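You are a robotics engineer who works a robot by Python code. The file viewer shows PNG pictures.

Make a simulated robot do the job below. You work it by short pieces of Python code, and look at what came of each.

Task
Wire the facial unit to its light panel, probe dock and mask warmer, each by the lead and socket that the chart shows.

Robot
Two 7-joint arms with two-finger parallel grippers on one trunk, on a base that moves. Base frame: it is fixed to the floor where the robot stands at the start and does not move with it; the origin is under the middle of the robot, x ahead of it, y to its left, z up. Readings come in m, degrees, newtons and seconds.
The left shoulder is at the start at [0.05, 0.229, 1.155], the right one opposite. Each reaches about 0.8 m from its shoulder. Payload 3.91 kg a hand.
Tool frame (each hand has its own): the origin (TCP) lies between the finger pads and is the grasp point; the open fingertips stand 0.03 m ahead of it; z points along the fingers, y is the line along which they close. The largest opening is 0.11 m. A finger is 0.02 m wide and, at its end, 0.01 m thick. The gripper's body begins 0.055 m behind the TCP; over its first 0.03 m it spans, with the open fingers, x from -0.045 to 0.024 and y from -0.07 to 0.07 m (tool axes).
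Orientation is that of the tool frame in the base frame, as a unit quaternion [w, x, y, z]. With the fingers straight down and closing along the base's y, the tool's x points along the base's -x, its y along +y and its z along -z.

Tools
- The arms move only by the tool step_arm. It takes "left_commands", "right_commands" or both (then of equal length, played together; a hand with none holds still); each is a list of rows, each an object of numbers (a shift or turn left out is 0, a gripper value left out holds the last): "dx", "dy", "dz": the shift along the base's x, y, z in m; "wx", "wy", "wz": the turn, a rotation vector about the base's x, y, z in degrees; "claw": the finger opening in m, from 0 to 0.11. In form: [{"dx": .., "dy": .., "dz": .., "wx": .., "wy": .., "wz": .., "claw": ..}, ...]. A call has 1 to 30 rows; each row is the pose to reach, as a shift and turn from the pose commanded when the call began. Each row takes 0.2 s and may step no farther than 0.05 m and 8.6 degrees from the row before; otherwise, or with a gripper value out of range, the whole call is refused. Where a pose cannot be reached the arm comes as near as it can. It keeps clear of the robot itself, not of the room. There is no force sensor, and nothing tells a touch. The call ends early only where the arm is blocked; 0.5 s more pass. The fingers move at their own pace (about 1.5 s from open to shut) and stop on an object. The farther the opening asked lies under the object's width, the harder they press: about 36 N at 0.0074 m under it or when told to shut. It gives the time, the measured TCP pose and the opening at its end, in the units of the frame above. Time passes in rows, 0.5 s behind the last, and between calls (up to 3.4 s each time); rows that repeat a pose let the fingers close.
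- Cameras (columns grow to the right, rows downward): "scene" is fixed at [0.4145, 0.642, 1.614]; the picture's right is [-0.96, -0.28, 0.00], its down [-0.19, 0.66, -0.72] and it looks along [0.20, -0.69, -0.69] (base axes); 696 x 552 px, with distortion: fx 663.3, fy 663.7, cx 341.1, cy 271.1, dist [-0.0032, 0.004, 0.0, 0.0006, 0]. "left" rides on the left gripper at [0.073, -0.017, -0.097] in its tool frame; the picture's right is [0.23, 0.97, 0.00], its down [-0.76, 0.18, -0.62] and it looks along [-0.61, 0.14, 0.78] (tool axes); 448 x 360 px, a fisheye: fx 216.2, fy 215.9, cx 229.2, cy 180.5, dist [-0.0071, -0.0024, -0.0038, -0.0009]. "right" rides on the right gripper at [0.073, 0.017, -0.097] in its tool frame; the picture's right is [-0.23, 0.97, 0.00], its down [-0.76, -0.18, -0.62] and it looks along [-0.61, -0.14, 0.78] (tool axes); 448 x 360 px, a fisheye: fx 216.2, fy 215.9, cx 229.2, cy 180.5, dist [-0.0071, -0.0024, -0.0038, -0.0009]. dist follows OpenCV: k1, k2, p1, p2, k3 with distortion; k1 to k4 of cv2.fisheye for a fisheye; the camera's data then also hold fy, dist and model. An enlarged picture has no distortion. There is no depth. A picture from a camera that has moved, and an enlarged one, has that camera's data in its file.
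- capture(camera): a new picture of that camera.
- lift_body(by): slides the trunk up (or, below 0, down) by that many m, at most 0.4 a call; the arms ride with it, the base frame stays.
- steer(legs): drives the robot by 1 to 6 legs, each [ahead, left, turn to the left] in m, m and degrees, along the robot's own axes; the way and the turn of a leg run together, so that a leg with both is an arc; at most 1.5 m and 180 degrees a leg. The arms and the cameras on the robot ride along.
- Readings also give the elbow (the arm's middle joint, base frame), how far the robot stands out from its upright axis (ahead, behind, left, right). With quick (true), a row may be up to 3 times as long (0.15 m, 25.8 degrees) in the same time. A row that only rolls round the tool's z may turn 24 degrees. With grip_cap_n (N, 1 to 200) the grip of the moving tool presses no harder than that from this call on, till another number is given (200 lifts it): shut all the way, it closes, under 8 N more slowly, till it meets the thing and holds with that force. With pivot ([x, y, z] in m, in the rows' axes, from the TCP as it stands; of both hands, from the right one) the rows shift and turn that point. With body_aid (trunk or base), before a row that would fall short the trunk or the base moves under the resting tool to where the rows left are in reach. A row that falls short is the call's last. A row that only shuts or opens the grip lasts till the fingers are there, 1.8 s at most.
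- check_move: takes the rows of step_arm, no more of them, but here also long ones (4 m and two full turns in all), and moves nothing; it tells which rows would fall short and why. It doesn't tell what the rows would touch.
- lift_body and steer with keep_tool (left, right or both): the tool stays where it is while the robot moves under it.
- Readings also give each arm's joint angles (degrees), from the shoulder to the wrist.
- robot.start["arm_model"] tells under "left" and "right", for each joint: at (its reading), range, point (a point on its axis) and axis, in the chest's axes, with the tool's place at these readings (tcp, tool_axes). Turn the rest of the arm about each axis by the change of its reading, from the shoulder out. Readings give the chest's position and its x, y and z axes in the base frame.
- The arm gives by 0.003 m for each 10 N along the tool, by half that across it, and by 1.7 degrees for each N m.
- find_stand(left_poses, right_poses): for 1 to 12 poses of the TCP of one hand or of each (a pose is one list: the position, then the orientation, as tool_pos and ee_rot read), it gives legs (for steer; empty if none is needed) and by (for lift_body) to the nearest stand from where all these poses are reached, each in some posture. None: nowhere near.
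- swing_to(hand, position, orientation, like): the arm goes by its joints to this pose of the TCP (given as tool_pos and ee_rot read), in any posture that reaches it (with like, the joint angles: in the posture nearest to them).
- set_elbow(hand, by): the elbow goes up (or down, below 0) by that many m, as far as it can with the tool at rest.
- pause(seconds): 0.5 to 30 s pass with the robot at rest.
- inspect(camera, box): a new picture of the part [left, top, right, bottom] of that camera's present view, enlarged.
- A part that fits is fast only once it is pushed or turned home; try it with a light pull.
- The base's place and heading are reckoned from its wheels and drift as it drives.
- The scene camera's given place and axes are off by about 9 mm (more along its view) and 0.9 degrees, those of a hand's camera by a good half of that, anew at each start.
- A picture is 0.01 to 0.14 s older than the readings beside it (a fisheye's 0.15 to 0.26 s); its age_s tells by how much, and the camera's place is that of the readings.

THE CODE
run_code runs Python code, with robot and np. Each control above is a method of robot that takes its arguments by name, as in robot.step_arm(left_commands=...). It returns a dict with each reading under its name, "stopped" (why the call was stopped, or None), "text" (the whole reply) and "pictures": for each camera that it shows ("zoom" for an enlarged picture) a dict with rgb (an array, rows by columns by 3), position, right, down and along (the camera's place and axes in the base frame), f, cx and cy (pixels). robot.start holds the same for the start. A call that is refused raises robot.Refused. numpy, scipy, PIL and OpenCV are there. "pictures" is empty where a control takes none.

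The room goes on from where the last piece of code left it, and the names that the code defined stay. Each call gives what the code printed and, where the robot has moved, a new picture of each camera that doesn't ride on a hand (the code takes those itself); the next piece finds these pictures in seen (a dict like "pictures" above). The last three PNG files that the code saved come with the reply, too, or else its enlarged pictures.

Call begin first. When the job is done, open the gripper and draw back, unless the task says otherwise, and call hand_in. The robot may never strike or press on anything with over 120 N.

Request:
begin()

```text
The code runs in /workdir/runs/start0.
clock: 0.0
left_tool_pos: [0.3117, 0.1649, 1.2157]
left_ee_rot: [0.0, -0.001, 1.0, 0.0]
left_finger_gap: 0.1099
left_joint angles: [116.7, 43.1, -69.4, 113.4, 126.5, -114.9, 82.4]
left_elbow: [0.2575, 0.4279, 1.2658]
right_tool_pos: [0.4056, -0.0957, 1.1603]
right_ee_rot: [0.0, -0.001, 1.0, 0.0]
right_finger_gap: 0.11
right_joint angles: [102.1, 27.2, -68.7, 98.7, -73.9, 114.2, -102.9]
right_elbow: [0.3249, -0.3549, 1.2239]
trunk travel left (down, up): [-0.375, 0.128]
robot x, y, heading: [-0.0009, 0.0004, 0.3]
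stands out: [0.451, 0.295, 0.494, 0.421]
chest position: [0.0003, -0.0004, 1.155]
chest axes: [[1.0, 0.0, 0.0], [0.0, 1.0, 0.0], [0.0, 0.0, 1.0]]
at 0 s; pictures: scene
```

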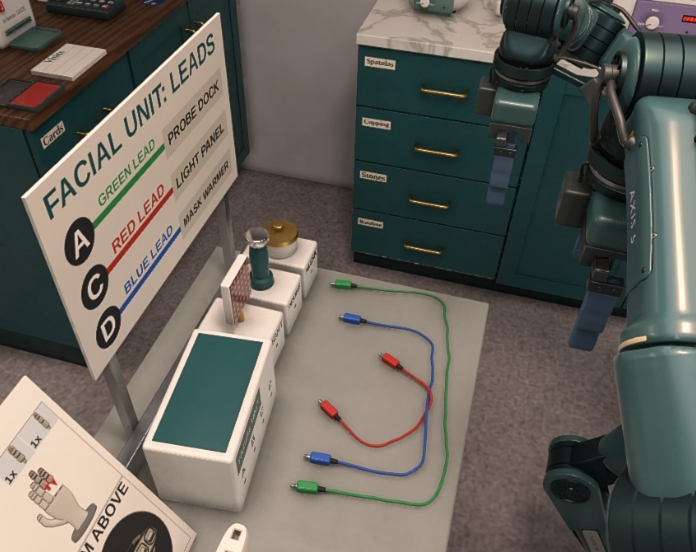

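```python
from PIL import Image
import json
print({k:(v if k not in('pictures','arm_model','text') else None) for k,v in robot.start.items()})
print(robot.start['arm_model'])
def save(p,name):
    Image.fromarray(p['rgb']).save(name)
def info(p): return {k:(np.round(v,4).tolist() if not isinstance(v,str) and v is not None else v) for k,v in p.items() if k!='rgb'}
print(info(robot.start['pictures']['scene']))
r=robot.capture(camera='left'); save(r['pictures']['left'],'l.png'); print(info(r['pictures']['left']))
r=robot.capture(camera='right'); save(r['pictures']['right'],'r.png'); print(info(r['pictures']['right']))
r=robot.inspect(camera='scene',box=[130,200,480,552]); print(r['pictures'].keys()); save(r['pictures']['zoom'],'z.png'); print(info(r['pictures']['zoom']))
```

```text
{'stopped': None, 'text': None, 'clock': 0.0, 'left_tool_pos': [0.3117, 0.1649, 1.2157], 'left_ee_rot': [0.0, -0.001, 1.0, 0.0], 'left_finger_gap': 0.1099, 'left_joint angles': [116.7, 43.1, -69.4, 113.4, 126.5, -114.9, 82.4], 'left_elbow': [0.2575, 0.4279, 1.2658], 'right_tool_pos': [0.4056, -0.0957, 1.1603], 'right_ee_rot': [0.0, -0.001, 1.0, 0.0], 'right_finger_gap': 0.11, 'right_joint angles': [102.1, 27.2, -68.7, 98.7, -73.9, 114.2, -102.9], 'right_elbow': [0.3249, -0.3549, 1.2239], 'trunk travel left (down, up)': [-0.375, 0.128], 'robot x, y, heading': [-0.0009, 0.0004, 0.3], 'stands out': [0.451, 0.295, 0.494, 0.421], 'chest position': [0.0003, -0.0004, 1.155], 'chest axes': [[1.0, 0.0, 0.0], [0.0, 1.0, 0.0], [0.0, 0.0, 1.0]], 'pictures': None, 'arm_model': None}
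{'left': {'at': [116.7, 43.12, -69.42, 113.37, 126.53, -114.87, 82.41], 'range': [[-66.0, 170.0], [-23.0, 147.0], [-147.0, 147.0], [2.0, 144.0], [-164.0, 164.0], [-115.0, 115.0], [-172.0, 172.0]], 'point': [[0.05, 0.1646, 0.0], [0.05, 0.229, 0.0], [0.1106, 0.2926, 0.0305], [0.2604, 0.4272, 0.1137], [0.2873, 0.3481, 0.165], [0.312, 0.1648, 0.2511], [0.312, 0.1647, 0.1961]], 'axis': [[0.0, -1.0, 0.0], [-0.4493, 0.0, 0.8934], [-0.6521, -0.6836, -0.3279], [0.6353, -0.2566, -0.7284], [-0.1211, 0.8984, -0.4221], [-0.991, -0.1336, 0.0], [-0.0002, 0.0016, 1.0]], 'slides': [False, False, False, False, False, False, False], 'tcp': [0.3121, 0.1645, 0.0611], 'tool_axes': [[-1.0, -0.0015, -0.0002], [-0.0015, 1.0, -0.0016], [0.0002, -0.0016, -1.0]]}, 'right': {'at': [102.15, 27.21, -68.73, 98.74, -73.91, 114.24, -102.9], 'range': [[-66.0, 170.0], [-23.0, 147.0], [-147.0, 147.0], [2.0, 144.0], [-164.0, 164.0], [-115.0, 115.0], [-172.0, 172.0]], 'point': [[0.05, -0.1646, 0.0], [0.05, -0.229, 0.0], [0.1309, -0.2715, 0.0174], [0.3263, -0.3542, 0.0669], [0.3642, -0.2754, 0.1114], [0.4058, -0.0941, 0.1951], [0.4058, -0.0941, 0.1401]], 'axis': [[0.0, -1.0, 0.0], [0.2105, 0.0, -0.9776], [0.8694, -0.4572, 0.1872], [-0.3582, -0.3226, 0.8761], [0.2042, 0.8886, 0.4106], [-0.9746, 0.2238, 0.0003], [-0.0002, 0.0001, -1.0]], 'slides': [False, False, False, False, False, False, False], 'tcp': [0.4058, -0.0941, 0.0051], 'tool_axes': [[-1.0, 0.0006, 0.0002], [0.0006, 1.0, 0.0001], [-0.0002, 0.0001, -1.0]]}}
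{'position': [0.4145, 0.642, 1.614], 'right': [-0.9612, -0.2759, 0.0], 'down': [-0.1907, 0.6644, -0.7226], 'along': [0.1994, -0.6945, -0.6913], 'f': 663.3, 'cx': 341.1, 'cy': 271.1, 'fy': 663.7, 'dist': [-0.0032, 0.004, 0.0, 0.0006, 0.0], 'model': 'radial', 'age_s': 0.031}
{'position': [0.2389, 0.1472, 1.3136], 'right': [-0.2285, 0.9735, -0.0008], 'down': [0.7603, 0.1791, 0.6244], 'along': [0.608, 0.1421, -0.7811], 'f': 216.2, 'cx': 229.2, 'cy': 180.5, 'fy': 215.9, 'dist': [-0.0071, -0.0024, -0.0038, -0.0009], 'model': 'fisheye', 'age_s': 0.236}
{'position': [0.3314, -0.0779, 1.2565], 'right': [0.2274, 0.9738, 0.0014], 'down': [0.7607, -0.1786, 0.6239], 'along': [0.6078, -0.1409, -0.7814], 'f': 216.2, 'cx': 229.2, 'cy': 180.5, 'fy': 215.9, 'dist': [-0.0071, -0.0024, -0.0038, -0.0009], 'model': 'fisheye', 'age_s': 0.209}
dict_keys(['zoom'])
{'position': [0.4145, 0.642, 1.614], 'right': [-0.9612, -0.2759, 0.0], 'down': [-0.1907, 0.6644, -0.7226], 'along': [0.1994, -0.6945, -0.6913], 'f': 1034.4, 'cx': 404.5, 'cy': 110.8, 'age_s': 0.031}
at 0 s; pictures: l.png, r.png, z.png
```

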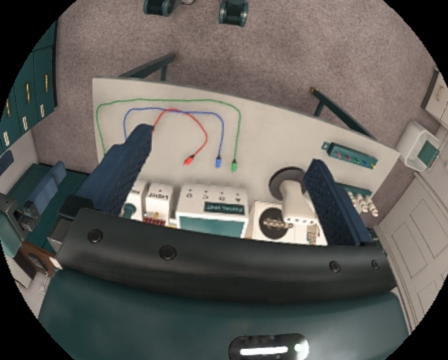

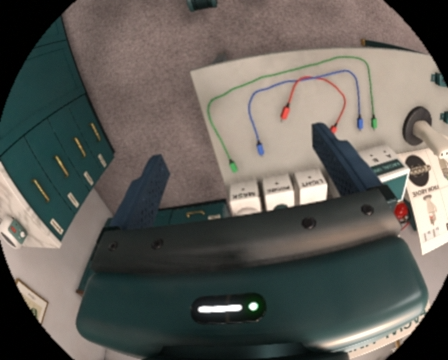

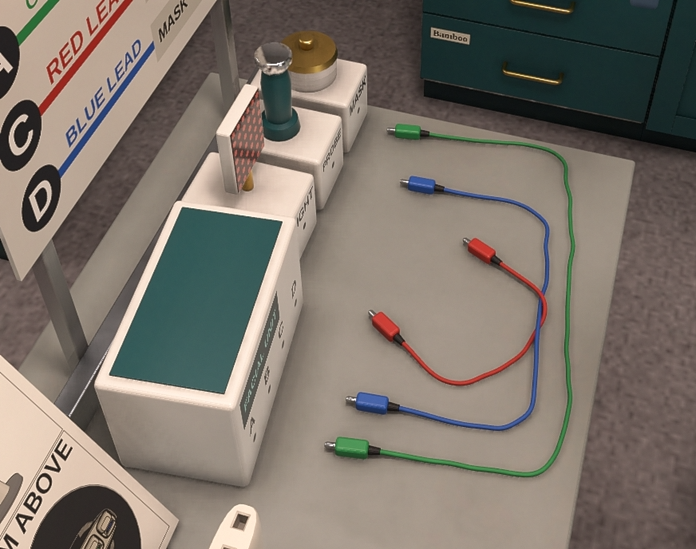

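```python
import cv2
from scipy.spatial.transform import Rotation as Rot
def camR(p): return np.array([p['right'],p['down'],p['along']],float).T
def ray(p,uv):
    uv=np.array(uv,float).reshape(-1,1,2)
    K=np.array([[p['f'],0,p['cx']],[0,p.get('fy',p['f']),p['cy']],[0,0,1]])
    if p.get('model')=='fisheye': n=cv2.fisheye.undistortPoints(uv,K,np.array(p['dist'],float))
    elif p.get('dist') is not None: n=cv2.undistortPoints(uv,K,np.array(p['dist'],float))
    else: n=cv2.undistortPoints(uv,K,None)
    n=n.reshape(-1,2); d=np.c_[n,np.ones(len(n))]@camR(p).T
    d/=np.linalg.norm(d,axis=1)[:,None]
    return d[0] if len(d)==1 else d
def proj(p,X):
    X=np.array(X,float).reshape(-1,3); c=(X-np.array(p['position']))@camR(p)
    K=np.array([[p['f'],0,p['cx']],[0,p.get('fy',p['f']),p['cy']],[0,0,1]])
    if p.get('model')=='fisheye': u,_=cv2.fisheye.projectPoints(c.reshape(-1,1,3),np.zeros(3),np.zeros(3),K,np.array(p['dist'],float))
    else: u,_=cv2.projectPoints(c,np.zeros(3),np.zeros(3),K,np.array(p['dist'],float) if p.get('dist') is not None else None)
    u=u.reshape(-1,2); return u[0] if len(u)==1 else u
def onplane(p,uv,z,ax=2):
    d=ray(p,uv); o=np.array(p['position']); return o+d*((z-o[ax])/d[...,ax])[...,None]
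def tri(obs):
    A=np.zeros((3,3));b=np.zeros(3)
    for p,uv in obs:
        d=ray(p,uv);M=np.eye(3)-np.outer(d,d);A+=M;b+=M@np.array(p['position'])
    X=np.linalg.solve(A,b)
    return X,[round(float(np.linalg.norm(np.cross(X-np.array(p['position']),ray(p,uv)))),4) for p,uv in obs]
def zoom(cam,box,name=None):
    r=robot.inspect(camera=cam,box=[int(b) for b in box]); p=r['pictures']['zoom']
    if name: save(p,name)
    return p
def cap(cam,name=None):
    r=robot.capture(camera=cam); p=r['pictures'][cam]
    if name: save(p,name)
    return p
np.set_printoptions(precision=4,suppress=True,linewidth=150)
S0=robot.start['pictures']['scene']
L0=cap('left');R0=cap('right')
for nm,s,l,rr in [('greenA',(306,487),(235,166),(374,122)),('blueA',(320,458),(219,162),(360,122)),('redA',(329,409),(188,160),None),('greenB',(343,285),None,(233,166)),('blueB',(352,319),None,(260,149)),('redB',(390,360),None,(285,113))]:
    o=[(S0,s)]+([(L0,l)] if l else [])+([(R0,rr)] if rr else [])
    print(nm,*tri(o))
z1=zoom('scene',[270,400,390,510],'z1.png')
z2=zoom('left',[110,140,270,250],'z2.png')
z3=zoom('right',[210,100,410,230],'z3.png')
```

```text
greenA [0.5745 0.2428 0.8147] [0.0024, 0.0017, 0.0016]
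blueA [0.5699 0.197  0.8152] [0.0019, 0.0017, 0.0021]
redA [0.5867 0.11   0.8051] [0.0022, 0.0022]
greenB [ 0.6361 -0.1383  0.8065] [0.0015, 0.0015]
blueB [ 0.5999 -0.0639  0.8094] [0.0017, 0.0017]
redB [0.5193 0.0052 0.8122] [0.0, 0.0]
at 0 s; pictures: z1.png, z2.png, z3.png
```

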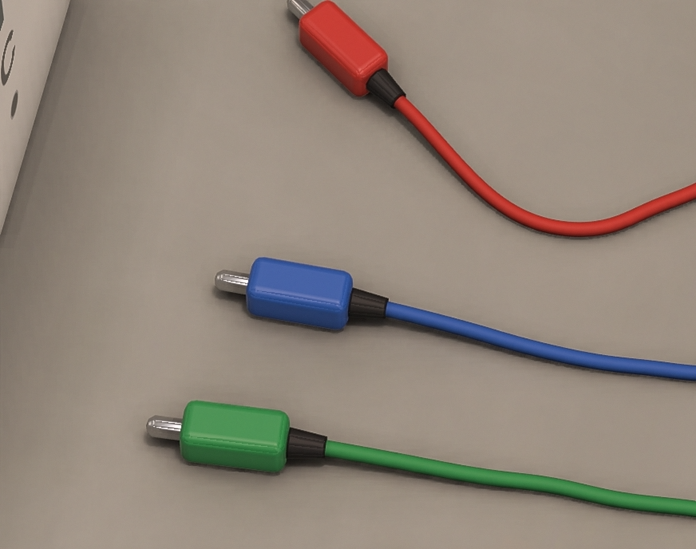

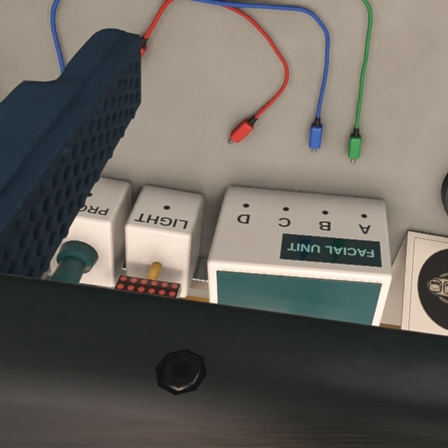

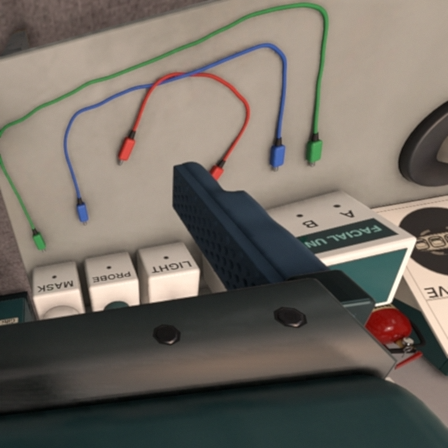

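```python
def q2R(q): return Rot.from_quat([q[1],q[2],q[3],q[0]])
def R2q(R): x,y,z,w=R.as_quat(); return [float(w),float(x),float(y),float(z)]
RD=Rot.from_matrix(np.diag([-1.,1,-1]))
def ori(yaw=0,tilt=0,roll=0): return Rot.from_euler('z',yaw,degrees=True)*Rot.from_euler('x',roll,degrees=True)*Rot.from_euler('y',-tilt,degrees=True)*RD
ST={'last':robot.start}
CMD={h:[np.array(robot.start[h+'_tool_pos']),q2R(robot.start[h+'_ee_rot'])] for h in('left','right')}
def meas(h,r=None):
    r=r or ST['last']; return np.array(r[h+'_tool_pos']),q2R(r[h+'_ee_rot'])
def sync(h): CMD[h]=list(meas(h))
def ypr(R):
    e=(R*RD.inv()).as_euler('ZXY',degrees=True); return np.round([e[0],-e[2],e[1]],2)
def rep(hs=('left','right')):
    r=ST['last']
    for h in hs:
        p,R=meas(h); print(h,'pos',p,'ytr',ypr(R),'gap',r[h+'_finger_gap'],'err mm',np.round((p-CMD[h][0])*1000,1),'q',r[h+'_joint angles'],'elb',r[h+'_elbow'])
    print('t',r['clock'],'stopped',r['stopped'],'chest',r['chest position'],'base',r['robot x, y, heading'])
def plan(h,wps,step=0.03,astep=6):
    p,R=CMD[h]; out=[]
    for (p1,R1) in wps:
        p1=p if p1 is None else np.array(p1,float); R1=R if R1 is None else R1
        rv=(R1*R.inv()).as_rotvec()
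        n=max(1,int(np.ceil(np.linalg.norm(p1-p)/step-1e-6)),int(np.ceil(np.degrees(np.linalg.norm(rv))/astep-1e-6)))
        for i in range(1,n+1): out.append((p+(p1-p)*i/n,Rot.from_rotvec(rv*i/n)*R))
        p,R=p1,R1
    return out
def rows(h,ps,claw=None):
    p0,R0_=CMD[h]; o=[]
    for p,R in ps:
        d=p-p0; w=(R*R0_.inv()).as_rotvec(degrees=True)
        row=dict(dx=float(d[0]),dy=float(d[1]),dz=float(d[2]),wx=float(w[0]),wy=float(w[1]),wz=float(w[2]))
        if claw is not None: row['claw']=float(claw)
        o.append(row)
    return o
def go(h,wps,claw=None,step=0.03,astep=6,hold=0,quiet=False,**kw):
    ps=plan(h,wps,step,astep); ps+= [ps[-1]]*hold
    for i in range(0,len(ps),30):
        c=ps[i:i+30]
        r=robot.step_arm(**{h+'_commands':rows(h,c,claw)},**kw); ST['last']=r
        CMD[h]=list(c[-1])
        if r['stopped']:
            print('STOPPED',r['text']); sync(h); break
    if not quiet: rep([h])
    return r
def chk(h,wps):
    ps=[(np.array(p,float),R) for p,R in wps]
    r=robot.check_move(**{h+'_commands':rows(h,ps)}); print(r['text']); return r
def grip(h,claw,**kw):
    r=robot.step_arm(**{h+'_commands':[{'claw':float(claw)}]},**kw); ST['last']=r; print(h,'gap',r[h+'_finger_gap'],r['stopped']); return r
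chk('left',[([0.46,0.18,1.02],ori(0,15)),([0.52,0.18,0.92],ori(0,30)),([0.62,0.22,0.86],ori(0,30))])
chk('right',[([0.46,-0.1,1.02],ori(0,15)),([0.52,-0.05,0.92],ori(0,30)),([0.62,0.0,0.86],ori(0,30))])
```

```text
every row is in reach
every row is in reach
at 0 s; pictures: scene
```

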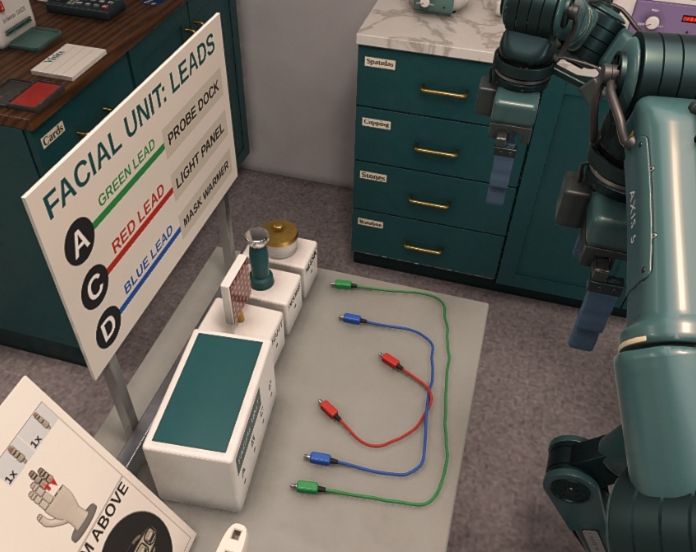

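```python
go('right',[([0.46,-0.12,1.05],ori(0,10)),([0.52,-0.11,0.98],ori(0,10))])
go('left',[([0.44,0.18,1.08],ori(0,10)),([0.52,0.18,0.98],ori(0,10))])
L1=cap('left','l.png');R1=cap('right','r.png')
```

```text
right pos [ 0.5199 -0.1076  0.9792] ytr [0.13 9.64 0.22] gap 0.11 err mm [-0.1  2.4 -0.8] q [92.6, 29.5, -91.2, 91.6, -96.3, 85.3, -117.6] elb [0.3289, -0.3608, 1.1667]
t 2.3 stopped None chest [-0.0002, -0.0005, 1.1533] base [-0.0009, 0.0004, 0.3]
left pos [0.5206 0.18   0.9805] ytr [-0.11  9.98  0.01] gap 0.1099 err mm [0.6 0.  0.5] q [95.9, 39.9, -95.9, 95.2, 86.1, -81.9, 55.7] elb [0.2978, 0.411, 1.1812]
t 5.2 stopped None chest [-0.0008, 0.0008, 1.1546] base [-0.0009, 0.0004, 0.3]
at 5 s; pictures: scene, l.png, r.png
```

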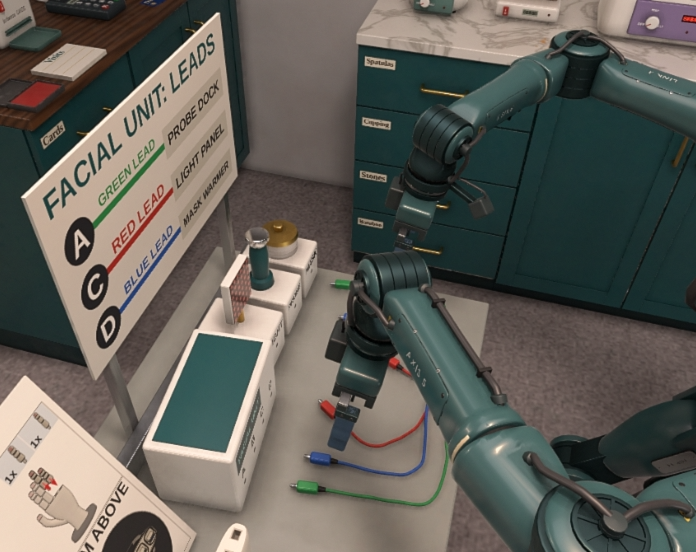

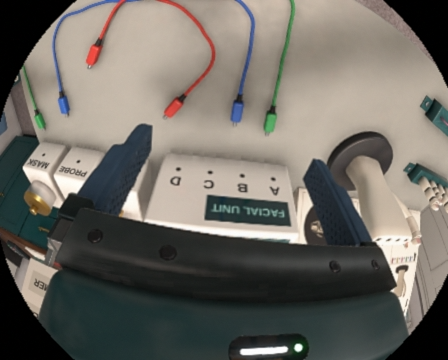

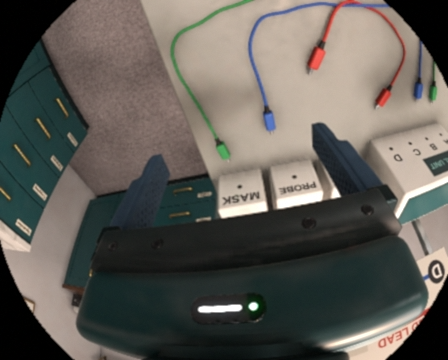

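```python
a=zoom('left',[160,130,300,230],'z1.png'); print(info(a),a['rgb'].shape); print(info(L1))
b=zoom('right',[205,140,335,220],'z2.png'); print(info(b),b['rgb'].shape); print(info(R1))
c=zoom('left',[220,85,290,145],'z3.png'); print(info(c),c['rgb'].shape)
rep()
```

```text
{'position': [0.4311, 0.1617, 1.0647], 'right': [-0.2232, 0.974, -0.0375], 'down': [0.6427, 0.176, 0.7456], 'along': [0.7329, 0.1423, -0.6654], 'f': 654.2, 'cx': 221.0, 'cy': 225.6, 'age_s': 0.246} (448, 448, 3)
{'position': [0.4311, 0.1617, 1.0647], 'right': [-0.2232, 0.974, -0.0375], 'down': [0.6427, 0.176, 0.7456], 'along': [0.7329, 0.1423, -0.6654], 'f': 216.2, 'cx': 229.2, 'cy': 180.5, 'fy': 215.9, 'dist': [-0.0071, -0.0024, -0.0038, -0.0009], 'model': 'fisheye', 'age_s': 0.246}
{'position': [0.4303, -0.0909, 1.0629], 'right': [0.224, 0.9737, 0.0419], 'down': [0.6436, -0.1801, 0.7439], 'along': [0.7319, -0.1397, -0.667], 'f': 684.0, 'cx': 77.8, 'cy': 225.5, 'age_s': 0.186} (448, 448, 3)
{'position': [0.4303, -0.0909, 1.0629], 'right': [0.224, 0.9737, 0.0419], 'down': [0.6436, -0.1801, 0.7439], 'along': [0.7319, -0.1397, -0.667], 'f': 216.2, 'cx': 229.2, 'cy': 180.5, 'fy': 215.9, 'dist': [-0.0071, -0.0024, -0.0038, -0.0009], 'model': 'fisheye', 'age_s': 0.186}
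{'position': [0.4311, 0.1617, 1.0647], 'right': [-0.2232, 0.974, -0.0375], 'down': [0.6427, 0.176, 0.7456], 'along': [0.7329, 0.1423, -0.6654], 'f': 1257.0, 'cx': 57.3, 'cy': 635.8, 'age_s': 0.246} (448, 448, 3)
left pos [0.5206 0.18   0.9805] ytr [-0.11  9.98  0.01] gap 0.1099 err mm [0.6 0.  0.5] q [95.9, 39.9, -95.9, 95.2, 86.1, -81.9, 55.7] elb [0.2978, 0.411, 1.1812]
right pos [ 0.5201 -0.108   0.9803] ytr [-0.09  9.87  0.24] gap 0.11 err mm [0.1 2.  0.3] q [92.5, 29.5, -91.3, 91.7, -96.5, 85.1, -117.5] elb [0.328, -0.3642, 1.166]
t 5.2 stopped None chest [-0.0008, 0.0008, 1.1546] base [-0.0009, 0.0004, 0.3]
at 5 s; pictures: z1.png, z2.png, z3.png
```

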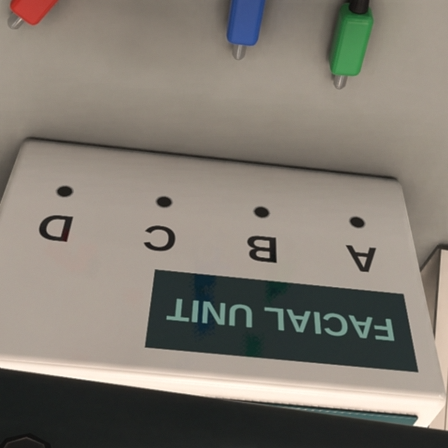

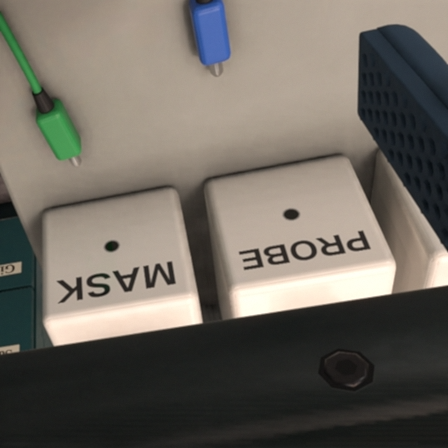

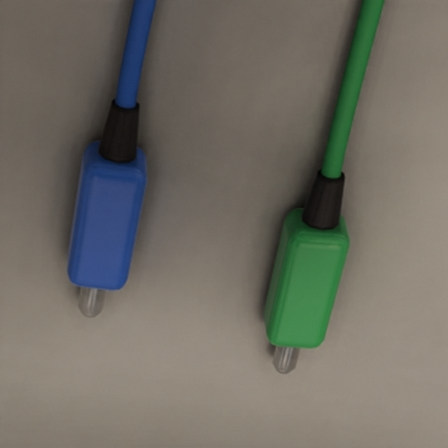

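```python
from scipy import ndimage as ndi
def zoomat(cam,P,X,half=38,name=None):
    u=proj(P,X); W,H=(696,552) if cam=='scene' else (448,360)
    x0=int(np.clip(round(u[0]-half),0,W-2*half)); y0=int(np.clip(round(u[1]-half),0,H-2*half))
    return zoom(cam,[x0,y0,x0+2*half,y0+2*half],name)
def blob(z,X,rad=0.012,dia=0.0065):
    u=proj(z,X); dist=np.linalg.norm(np.array(X)-z['position']); ppm=z['f']/dist
    g=z['rgb'].astype(float).mean(2); g=ndi.gaussian_filter(g,1)
    H,W=g.shape
    if not(10<u[0]<W-10 and 10<u[1]<H-10): return None
    yy,xx=np.mgrid[:H,:W]; m=np.hypot(xx-u[0],yy-u[1])<rad*ppm*1.3
    bg=np.percentile(g[m],70); lo=np.percentile(g[m],0.5)
    if bg-lo<30: return None
    lab,n=ndi.label(g<(bg+lo)/2); best=None
    for i in range(1,n+1):
        k=lab==i; A=k.sum()
        if A<0.1*(dia*ppm)**2 or A>2.0*(dia*ppm)**2: continue
        c=np.array([xx[k].mean(),yy[k].mean()]); d=np.linalg.norm(c-u)
        if d>rad*ppm: continue
        C=np.cov(np.c_[xx[k],yy[k]].T); ev=np.linalg.eigvalsh(C)
        fill=A/(4*np.pi*np.sqrt(ev.prod()))
        if fill<0.96: continue
        if best is None or d<best[0]: best=(d,c,4*np.sqrt(ev)/ppm)
    return best and (best[1],best[2])
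SK={}
for n,uv in dict(D=(64,191),C=(164,202),B=(261,212),A=(357,222)).items():
    SK[n]=None
print(tri([(a,(64,191)),(S0,(277,370))]),tri([(a,(64,191)),(L0,(190,192))]),tri([(a,(357,222)),(L0,(239,197))]))
VIEWS=[]
go('left',[([0.50,0.12,0.94],ori(-10,25))])
a2=cap('left','l.png'); a3=zoom('left',[150,110,330,260],'z1.png')
```

```text
(array([0.652 , 0.1258, 0.8722]), [0.0111, 0.0111]) (array([0.68  , 0.1292, 0.8355]), [0.001, 0.001]) (array([0.6647, 0.2781, 0.8352]), [0.0017, 0.0017])
left pos [0.5004 0.1181 0.9393] ytr [-9.95 24.95 -0.38] gap 0.1099 err mm [ 0.4 -1.9 -0.7] q [92.0, 38.5, -100.1, 109.4, 65.6, -69.8, 66.9] elb [0.3034, 0.4096, 1.1619]
t 6.4 stopped None chest [0.0003, 0.0001, 1.1545] base [-0.0009, 0.0004, 0.3]
at 6 s; pictures: scene, l.png, z1.png
```

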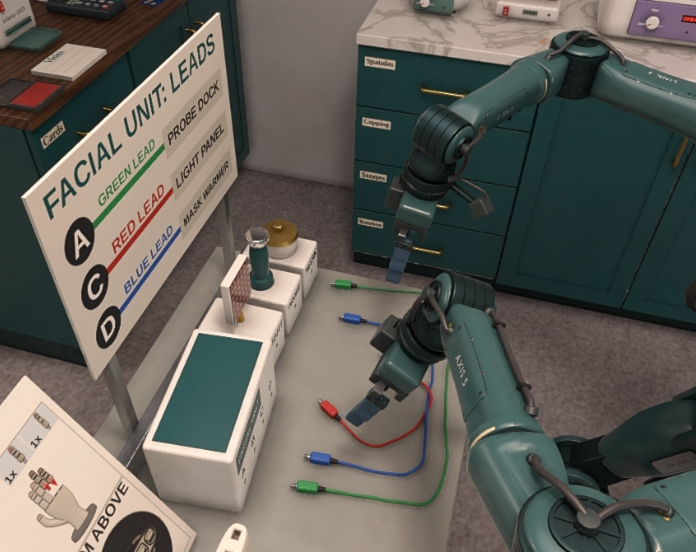

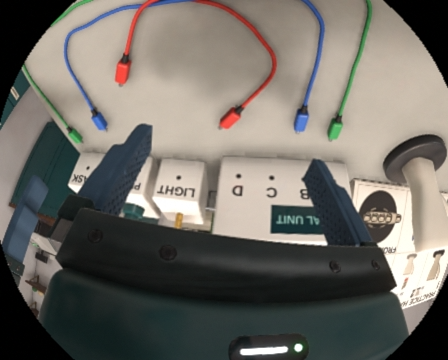

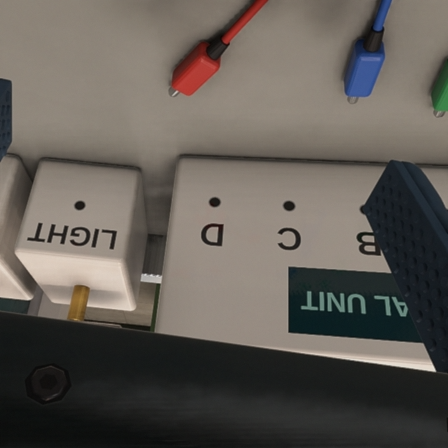

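```python
SK=dict(D=onplane(a,(64,191),0.835),C=onplane(a,(164,202),0.835),B=onplane(a,(261,212),0.835),A=onplane(a,(357,222),0.835),
 LIGHT=onplane(a3,(80,205),0.835),PROBE=onplane(b,(291,214),0.835),MASK=onplane(b,(111,246),0.835))
for k,v in SK.items(): print(k,v)
OBS=[]
def survey(h,names=None,sheet=None):
    P=cap(h); vid=len(VIEWS); VIEWS.append((h,P)); tiles=[];got=[]
    for n in names or SK:
        u=proj(P,SK[n])
        if not(30<u[0]<418 and 20<u[1]<230): continue
        z=zoomat(h,P,SK[n]); bb=blob(z,SK[n])
        im=z['rgb'].copy()
        if bb:
            OBS.append((vid,h,n,z,bb[0])); got.append((n,np.round(bb[1]*1000,1).tolist()))
            cv2.circle(im,tuple(int(round(x)) for x in bb[0]),3,(255,0,0),-1)
        tiles.append(cv2.resize(im,(150,150)))
    print(vid,h,got)
    while len(tiles)<7: tiles.append(np.zeros((150,150,3),np.uint8))
    return np.hstack(tiles)
T=[survey('left')]
for p,R in [([0.52,0.22,0.93],ori(-10,25)),([0.54,0.22,0.94],ori(25,10)),([0.52,0.20,0.90],ori(0,40)),([0.54,0.17,0.95],ori(-35,10)),([0.58,0.2,0.92],ori(0,15,0)),([0.45,0.16,1.03],ori(0,15,0))]:
    go('left',[(p,R)],hold=3,quiet=True); T.append(survey('left'))
rep()
Image.fromarray(np.vstack(T)).save('sheet.png')
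```

```text
D [0.6795 0.1284 0.835 ]
C [0.6742 0.1787 0.835 ]
B [0.6684 0.2283 0.835 ]
A [0.6627 0.2783 0.835 ]
LIGHT [0.7208 0.0277 0.835 ]
PROBE [ 0.7008 -0.0339  0.835 ]
MASK [ 0.7005 -0.1256  0.835 ]
0 left [('D', [6.8, 7.8]), ('C', [6.8, 8.2]), ('LIGHT', [7.3, 8.5])]
1 left [('C', [6.7, 8.0]), ('B', [6.8, 7.9]), ('A', [6.9, 8.2])]
2 left [('D', [7.0, 11.8]), ('B', [5.9, 8.5]), ('A', [5.6, 8.0])]
3 left []
4 left [('D', [5.4, 7.9]), ('C', [5.8, 8.2]), ('A', [6.7, 10.9])]
5 left [('C', [6.3, 8.3]), ('B', [6.2, 8.2]), ('A', [6.1, 8.6])]
6 left [('D', [5.9, 7.9]), ('C', [5.8, 7.8]), ('B', [5.8, 7.8]), ('A', [5.7, 7.9]), ('LIGHT', [6.5, 9.2])]
left pos [0.4495 0.1611 1.031 ] ytr [-0.   15.06  0.  ] gap 0.1099 err mm [-0.5  1.1  1. ] q [108.0, 44.7, -100.5, 115.0, 88.3, -81.4, 70.2] elb [0.271, 0.4341, 1.2273]
right pos [ 0.5201 -0.108   0.9803] ytr [-0.09  9.76  0.24] gap 0.11 err mm [0.1 2.  0.3] q [92.2, 29.6, -91.4, 91.7, -96.7, 84.9, -117.4] elb [0.3288, -0.3625, 1.165]
t 18.4 stopped None chest [-0.0006, -0.0003, 1.157] base [-0.0009, 0.0004, 0.3]
at 18 s; pictures: scene, sheet.png
```

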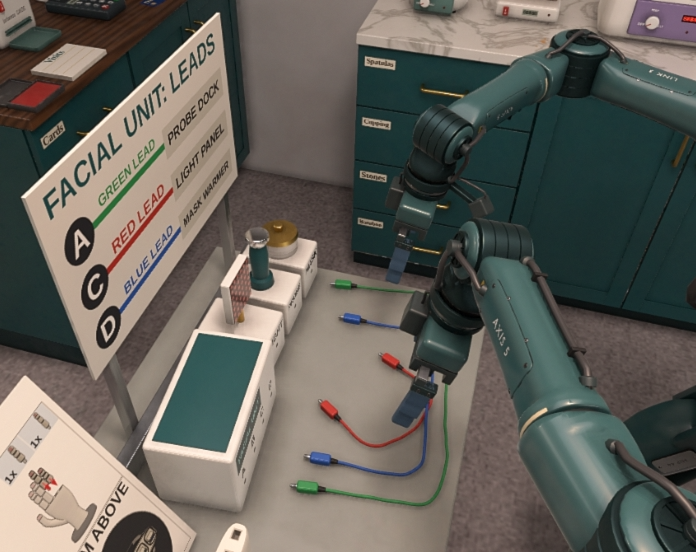

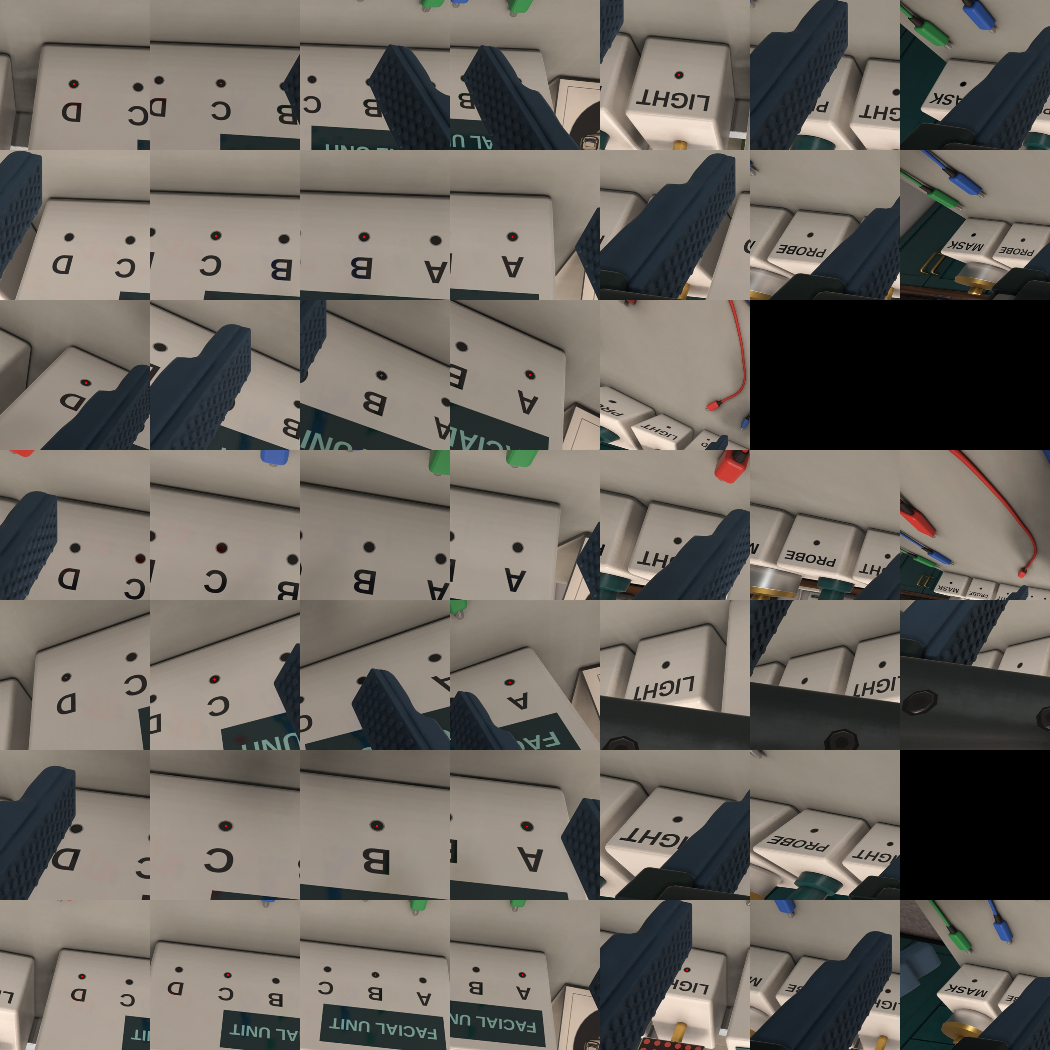

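```python
for n in SK:
    o=[(z,uv) for v,h,nn,z,uv in OBS if nn==n]
    if len(o)>1: print(n,*tri(o))
for n in 'ABCD':
    SK[n]=tri([(z,uv) for v,h,nn,z,uv in OBS if nn==n])[0]
zz=np.mean([SK[n][2] for n in 'ABCD']); print(zz)
SK['LIGHT']=onplane(a3,(80,205),zz);SK['PROBE']=onplane(b,(291,214),zz);SK['MASK']=onplane(b,(111,246),zz)
for k,v in SK.items(): print(k,v)
print(tri([(b,(291,214)),(R0,(279,189))]),tri([(b,(111,246)),(R0,(245,193))]))
go('right',[([0.52,-0.09,0.93],ori(0,25))],hold=3)
T=[survey('right')]; cap('right','r.png')
Image.fromarray(np.vstack(T)).save('sheet.png')
```

```text
D [0.6589 0.1302 0.8531] [0.0014, 0.0001, 0.0014, 0.0023]
C [0.652  0.1765 0.8546] [0.0019, 0.0017, 0.0014, 0.0016, 0.002]
B [0.6396 0.2218 0.86  ] [0.0005, 0.001, 0.0008, 0.0011]
A [0.636  0.2668 0.8594] [0.0002, 0.0004, 0.0018, 0.0011, 0.0014]
LIGHT [0.6738 0.0426 0.8585] [0.0017, 0.0017]
0.8568034304646389
D [0.6589 0.1302 0.8531]
C [0.652  0.1765 0.8546]
B [0.6396 0.2218 0.86  ]
A [0.636  0.2668 0.8594]
LIGHT [0.6767 0.0402 0.8568]
PROBE [ 0.6749 -0.0393  0.8568]
MASK [ 0.6747 -0.1223  0.8568]
(array([ 0.7524, -0.026 ,  0.7938]), [0.0033, 0.0033]) (array([ 0.7354, -0.1281,  0.8059]), [0.0019, 0.0019])
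right pos [ 0.5211 -0.0889  0.9295] ytr [-0.11 25.18  0.02] gap 0.11 err mm [ 1.1  1.1 -0.5] q [87.7, 29.7, -97.4, 101.4, -118.4, 75.2, -102.8] elb [0.3285, -0.3679, 1.1434]
t 19.7 stopped None chest [-0.0006, -0.0003, 1.157] base [-0.0009, 0.0004, 0.3]
7 right [('D', [7.9, 12.4]), ('PROBE', [6.1, 7.2]), ('MASK', [5.8, 6.7])]
at 20 s; pictures: scene, r.png, sheet.png
```

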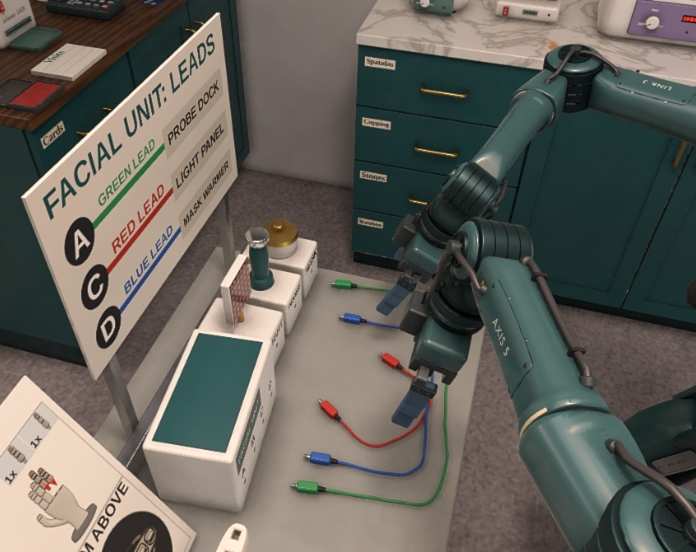

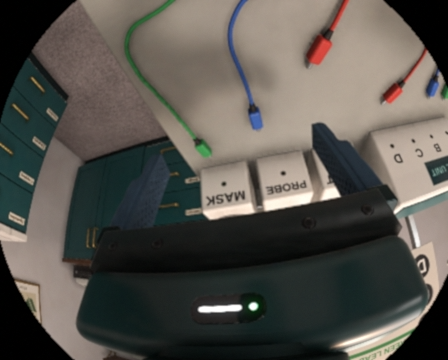

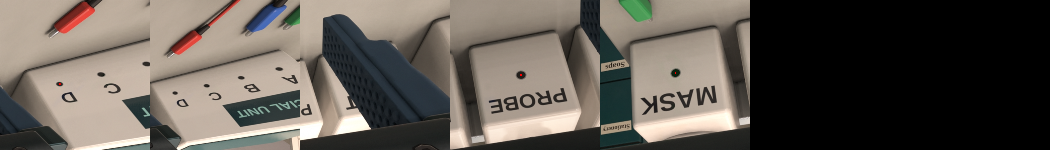

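```python
def survey(h,names=None,rad=0.016):
    P=cap(h); vid=len(VIEWS); VIEWS.append((h,P)); tiles=[];got=[]
    for n in names or SK:
        u=proj(P,SK[n])
        if not(30<u[0]<418 and 20<u[1]<230): continue
        z=zoomat(h,P,SK[n]); bb=blob(z,SK[n],rad,dia=0.007)
        im=z['rgb'].copy()
        if bb:
            OBS.append((vid,h,n,z,bb[0])); got.append(n)
            cv2.circle(im,tuple(int(round(x)) for x in bb[0]),5,(255,0,0),-1)
        tiles.append(cv2.resize(im,(130,130)))
    print(vid,h,got)
    while len(tiles)<7: tiles.append(np.zeros((130,130,3),np.uint8))
    return np.hstack(tiles)
go('left',[([0.42,0.30,1.08],ori(0,15))],quiet=True)
T=[]
for p,R in [([0.56,-0.08,0.94],ori(30,15)),([0.52,-0.04,0.90],ori(0,42)),([0.56,0.04,0.94],ori(-30,15)),([0.59,0.0,0.93],ori(0,15)),([0.54,0.12,0.92],ori(10,30)),([0.47,0.02,1.05],ori(0,10)),([0.54,-0.08,0.97],ori(0,15,20)),([0.54,-0.03,0.97],ori(0,15,-20))]:
    go('right',[(p,R)],hold=3,quiet=True); T.append(survey('right'))
Image.fromarray(np.vstack(T)).save('sheet.png')
go('right',[([0.45,-0.22,1.05],ori(0,15))],quiet=True)
T=[]
for p,R in [([0.52,0.20,0.90],ori(0,42)),([0.55,0.08,0.93],ori(-30,20)),([0.53,0.02,0.92],ori(-10,30)),([0.55,0.12,0.95],ori(30,15)),([0.54,0.2,0.97],ori(0,15,20)),([0.54,0.2,0.97],ori(0,15,-20)),([0.48,0.2,1.06],ori(0,5,0))]:
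    go('left',[(p,R)],hold=3,quiet=True); T.append(survey('left'))
Image.fromarray(np.vstack(T)).save('sheet2.png')
rep()
```

```text
8 right ['LIGHT', 'PROBE']
9 right ['D', 'C', 'LIGHT', 'PROBE', 'MASK']
10 right ['D', 'C', 'LIGHT', 'PROBE', 'MASK']
11 right ['D', 'C', 'LIGHT', 'PROBE']
12 right ['D', 'C', 'B', 'LIGHT', 'PROBE', 'MASK']
13 right ['D', 'A', 'LIGHT', 'PROBE', 'MASK']
14 right ['D', 'C', 'B', 'LIGHT', 'PROBE', 'MASK']
15 right ['D', 'PROBE', 'MASK']
16 left ['D', 'C', 'B', 'A', 'LIGHT', 'PROBE']
17 left ['C', 'B', 'LIGHT', 'PROBE', 'MASK']
18 left ['C', 'B', 'A', 'LIGHT', 'PROBE']
19 left ['D', 'C', 'B', 'A', 'LIGHT']
20 left ['C', 'B', 'A', 'LIGHT']
21 left ['D', 'C', 'B', 'A', 'PROBE', 'MASK']
22 left ['D', 'C', 'B', 'A', 'PROBE', 'MASK']
left pos [0.4794 0.1998 1.0617] ytr [ 0.1   5.16 -0.23] gap 0.1099 err mm [-0.6 -0.2  1.7] q [108.9, 44.6, -98.4, 99.8, 99.9, -89.5, 54.6] elb [0.273, 0.4318, 1.2326]
right pos [ 0.4501 -0.217   1.0482] ytr [-0.21 15.06  0.14] gap 0.11 err mm [ 0.1  3.  -1.8] q [87.8, 53.5, -72.9, 115.7, -97.9, 97.1, -119.7] elb [0.2498, -0.4673, 1.1588]
t 52.2 stopped None chest [-0.0003, 0.0002, 1.1595] base [-0.0009, 0.0004, 0.3]
at 52 s; pictures: scene, sheet.png, sheet2.png
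```

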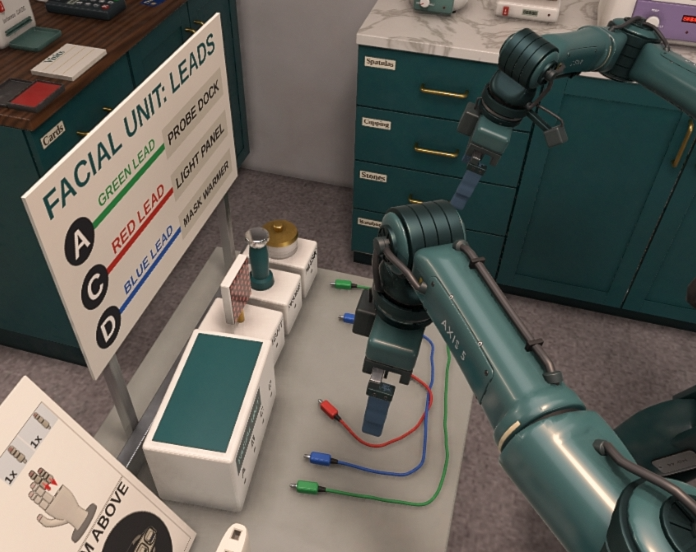

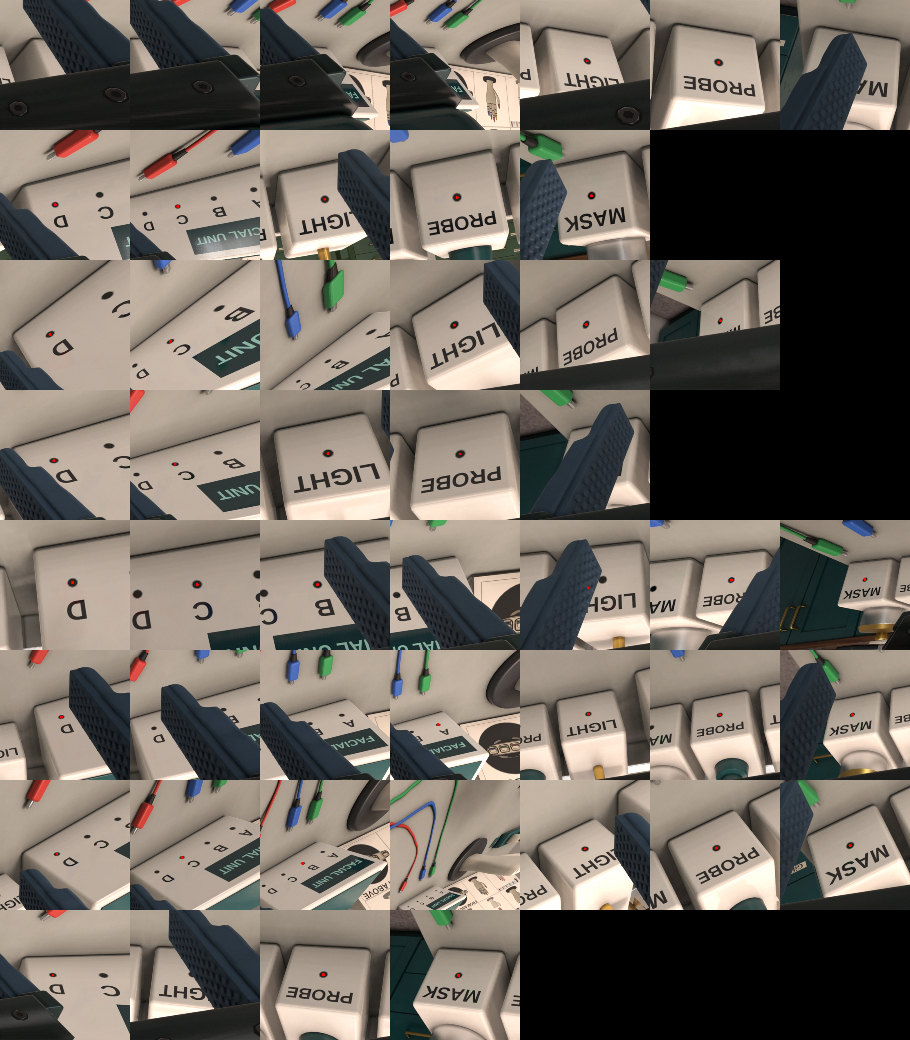

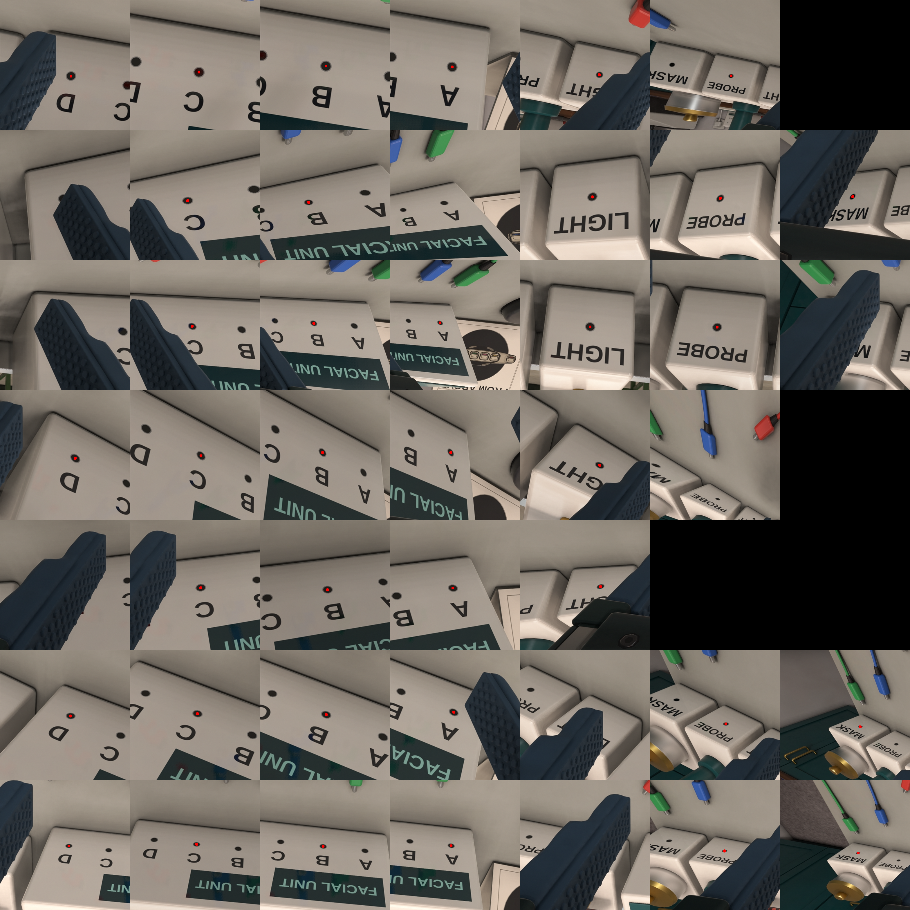

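```python
from scipy.optimize import least_squares
OB=[o for o in OBS if not(o[0]==12 and o[2]=='LIGHT')]
names=list(SK); nv=len(VIEWS)
def ortho(M): u,s,vt=np.linalg.svd(M); return u@vt
pre=[(v,0 if h=='left' else 1,names.index(n),np.array(z['position']),ortho(camR(z)),np.array([(uv[0]-z['cx'])/z['f'],(uv[1]-z['cy'])/z['f'],1])) for v,h,n,z,uv in OB]
def res(x,full=False):
    mount=x[:12].reshape(2,6); X=x[12:33].reshape(7,3); pv=x[33:].reshape(nv,6); r=[]
    Rm=Rot.from_rotvec(mount[:,3:]).as_matrix(); Rv=Rot.from_rotvec(pv[:,3:]).as_matrix()
    for v,h,i,o,R,d in pre:
        oo=o+R@mount[h,:3]+pv[v,:3]; RR=Rv[v]@R@Rm[h]
        c=RR.T@(X[i]-oo); dd=d/np.linalg.norm(d); c/=np.linalg.norm(c)
        r+=list((c-dd)/0.0007)
    if full: return np.array(r).reshape(-1,3)
    return np.r_[r,(mount/np.array([.004]*3+[.008]*3)).ravel(),(pv/np.array([.0006]*3+[.002]*3)).ravel()]
x0=np.r_[np.zeros(12),np.array([SK[n] for n in names]).ravel(),np.zeros(nv*6)]
sol=least_squares(res,x0,x_scale=1e-3,loss='soft_l1',f_scale=2.0)
x=sol.x; print('mount',x[:12].reshape(2,6)[:,:3]*1000,np.degrees(x[:12].reshape(2,6)[:,3:]))
cov=np.linalg.inv(sol.jac.T@sol.jac); sd=np.sqrt(np.diag(cov)); print(sd[:12]*1000)
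for i,n in enumerate(names): print(n,x[12+3*i:15+3*i],sd[12+3*i:15+3*i]*1000)
rr=np.linalg.norm(res(x,True),axis=1); print(np.round(np.sort(rr)[::-1][:12],1),np.median(rr))
pv=x[33:].reshape(nv,6); print(pv[:,:3].std(0)*1000,np.degrees(pv[:,3:].std(0)))
```

```text
mount [[-3.134  -4.0744  3.0061]
 [-4.871   2.7402 -7.8968]] [[-0.1475  0.1788  0.1574]
 [ 0.5278 -0.1557 -0.2622]]
[0.7422 0.9169 0.7636 2.2386 2.0811 2.2173 0.8137 1.0446 0.8236 2.8282 2.1844 2.2613]
D [0.6514 0.1299 0.8551] [0.6324 0.6419 0.8041]
C [0.6467 0.1747 0.8551] [0.6484 0.6472 0.8317]
B [0.6418 0.2195 0.855 ] [0.6979 0.6664 0.8753]
A [0.6369 0.2643 0.8549] [0.755  0.7045 0.9257]
LIGHT [0.675  0.0425 0.8552] [0.6678 0.6614 0.8029]
PROBE [ 0.6748 -0.0426  0.8552] [0.7196 0.6967 0.8362]
MASK [ 0.6748 -0.1277  0.8552] [0.8812 0.7986 0.9182]
[0.9 0.7 0.7 0.6 0.6 0.6 0.6 0.6 0.6 0.5 0.5 0.5] 0.24349879774174307
[0.6771 0.6025 0.4215] [0.0509 0.0618 0.0719]
at 52 s; pictures: none, as the robot has not moved
```

```python
MOUNT={'left':x[:6].copy(),'right':x[6:12].copy()}
for i,n in enumerate(names): SK[n]=x[12+3*i:15+3*i].copy()
SK0={k:v.copy() for k,v in SK.items()}
def cal(p,h):
    if h=='scene' or p.get('cal'): return p
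    q=dict(p); R=ortho(camR(p)); m=MOUNT[h]
    q['position']=np.array(p['position'])+R@m[:3]; R2=R@Rot.from_rotvec(m[3:]).as_matrix()
    q['right'],q['down'],q['along']=R2.T; q['cal']=True; return q
def zoom(cam,box,name=None):
    r=robot.inspect(camera=cam,box=[int(b) for b in box]); p=r['pictures']['zoom']
    if name: save(p,name)
    return cal(p,cam)
def cap(cam,name=None):
    r=robot.capture(camera=cam); p=r['pictures'][cam]
    if name: save(p,name)
    return cal(p,cam)
def up(im,k=2): return cv2.resize(im,None,fx=k,fy=k,interpolation=cv2.INTER_CUBIC)
go('left',[([0.56,0.22,0.90],ori(0,0))],hold=3)
Pa=cap('left','l.png'); za=zoomat('left',Pa,[0.575,0.222,0.82],half=55)
go('left',[([0.55,0.19,0.93],ori(40,10)),([0.60,0.22,0.92],ori(70,20))],hold=3) if False else None
go('left',[([0.52,0.21,0.88],ori(0,38))],hold=3)
Pb=cap('left'); zb=zoomat('left',Pb,[0.575,0.222,0.82],half=55)
Image.fromarray(up(za['rgb'])).save('z1.png');Image.fromarray(up(zb['rgb'])).save('z2.png')
```

```text
left pos [0.5609 0.2198 0.9014] ytr [ 0.11  0.23 -0.34] gap 0.1099 err mm [ 0.9 -0.2  1.4] q [89.7, 34.1, -103.4, 73.1, 93.9, -76.6, 38.6] elb [0.3165, 0.3887, 1.156]
t 54.1 stopped None chest [0.0004, -0.0004, 1.1638] base [-0.0009, 0.0004, 0.3]
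left pos [0.5197 0.2081 0.8796] ytr [ 0.15 38.03  0.07] gap 0.1099 err mm [-0.3 -1.9 -0.4] q [85.8, 49.4, -110.2, 111.1, 37.7, -58.4, 83.2] elb [0.2634, 0.4508, 1.1406]
t 56.2 stopped None chest [-0.0, 0.0003, 1.1633] base [-0.0009, 0.0004, 0.3]
at 56 s; pictures: scene, l.png, z1.png, z2.png
```

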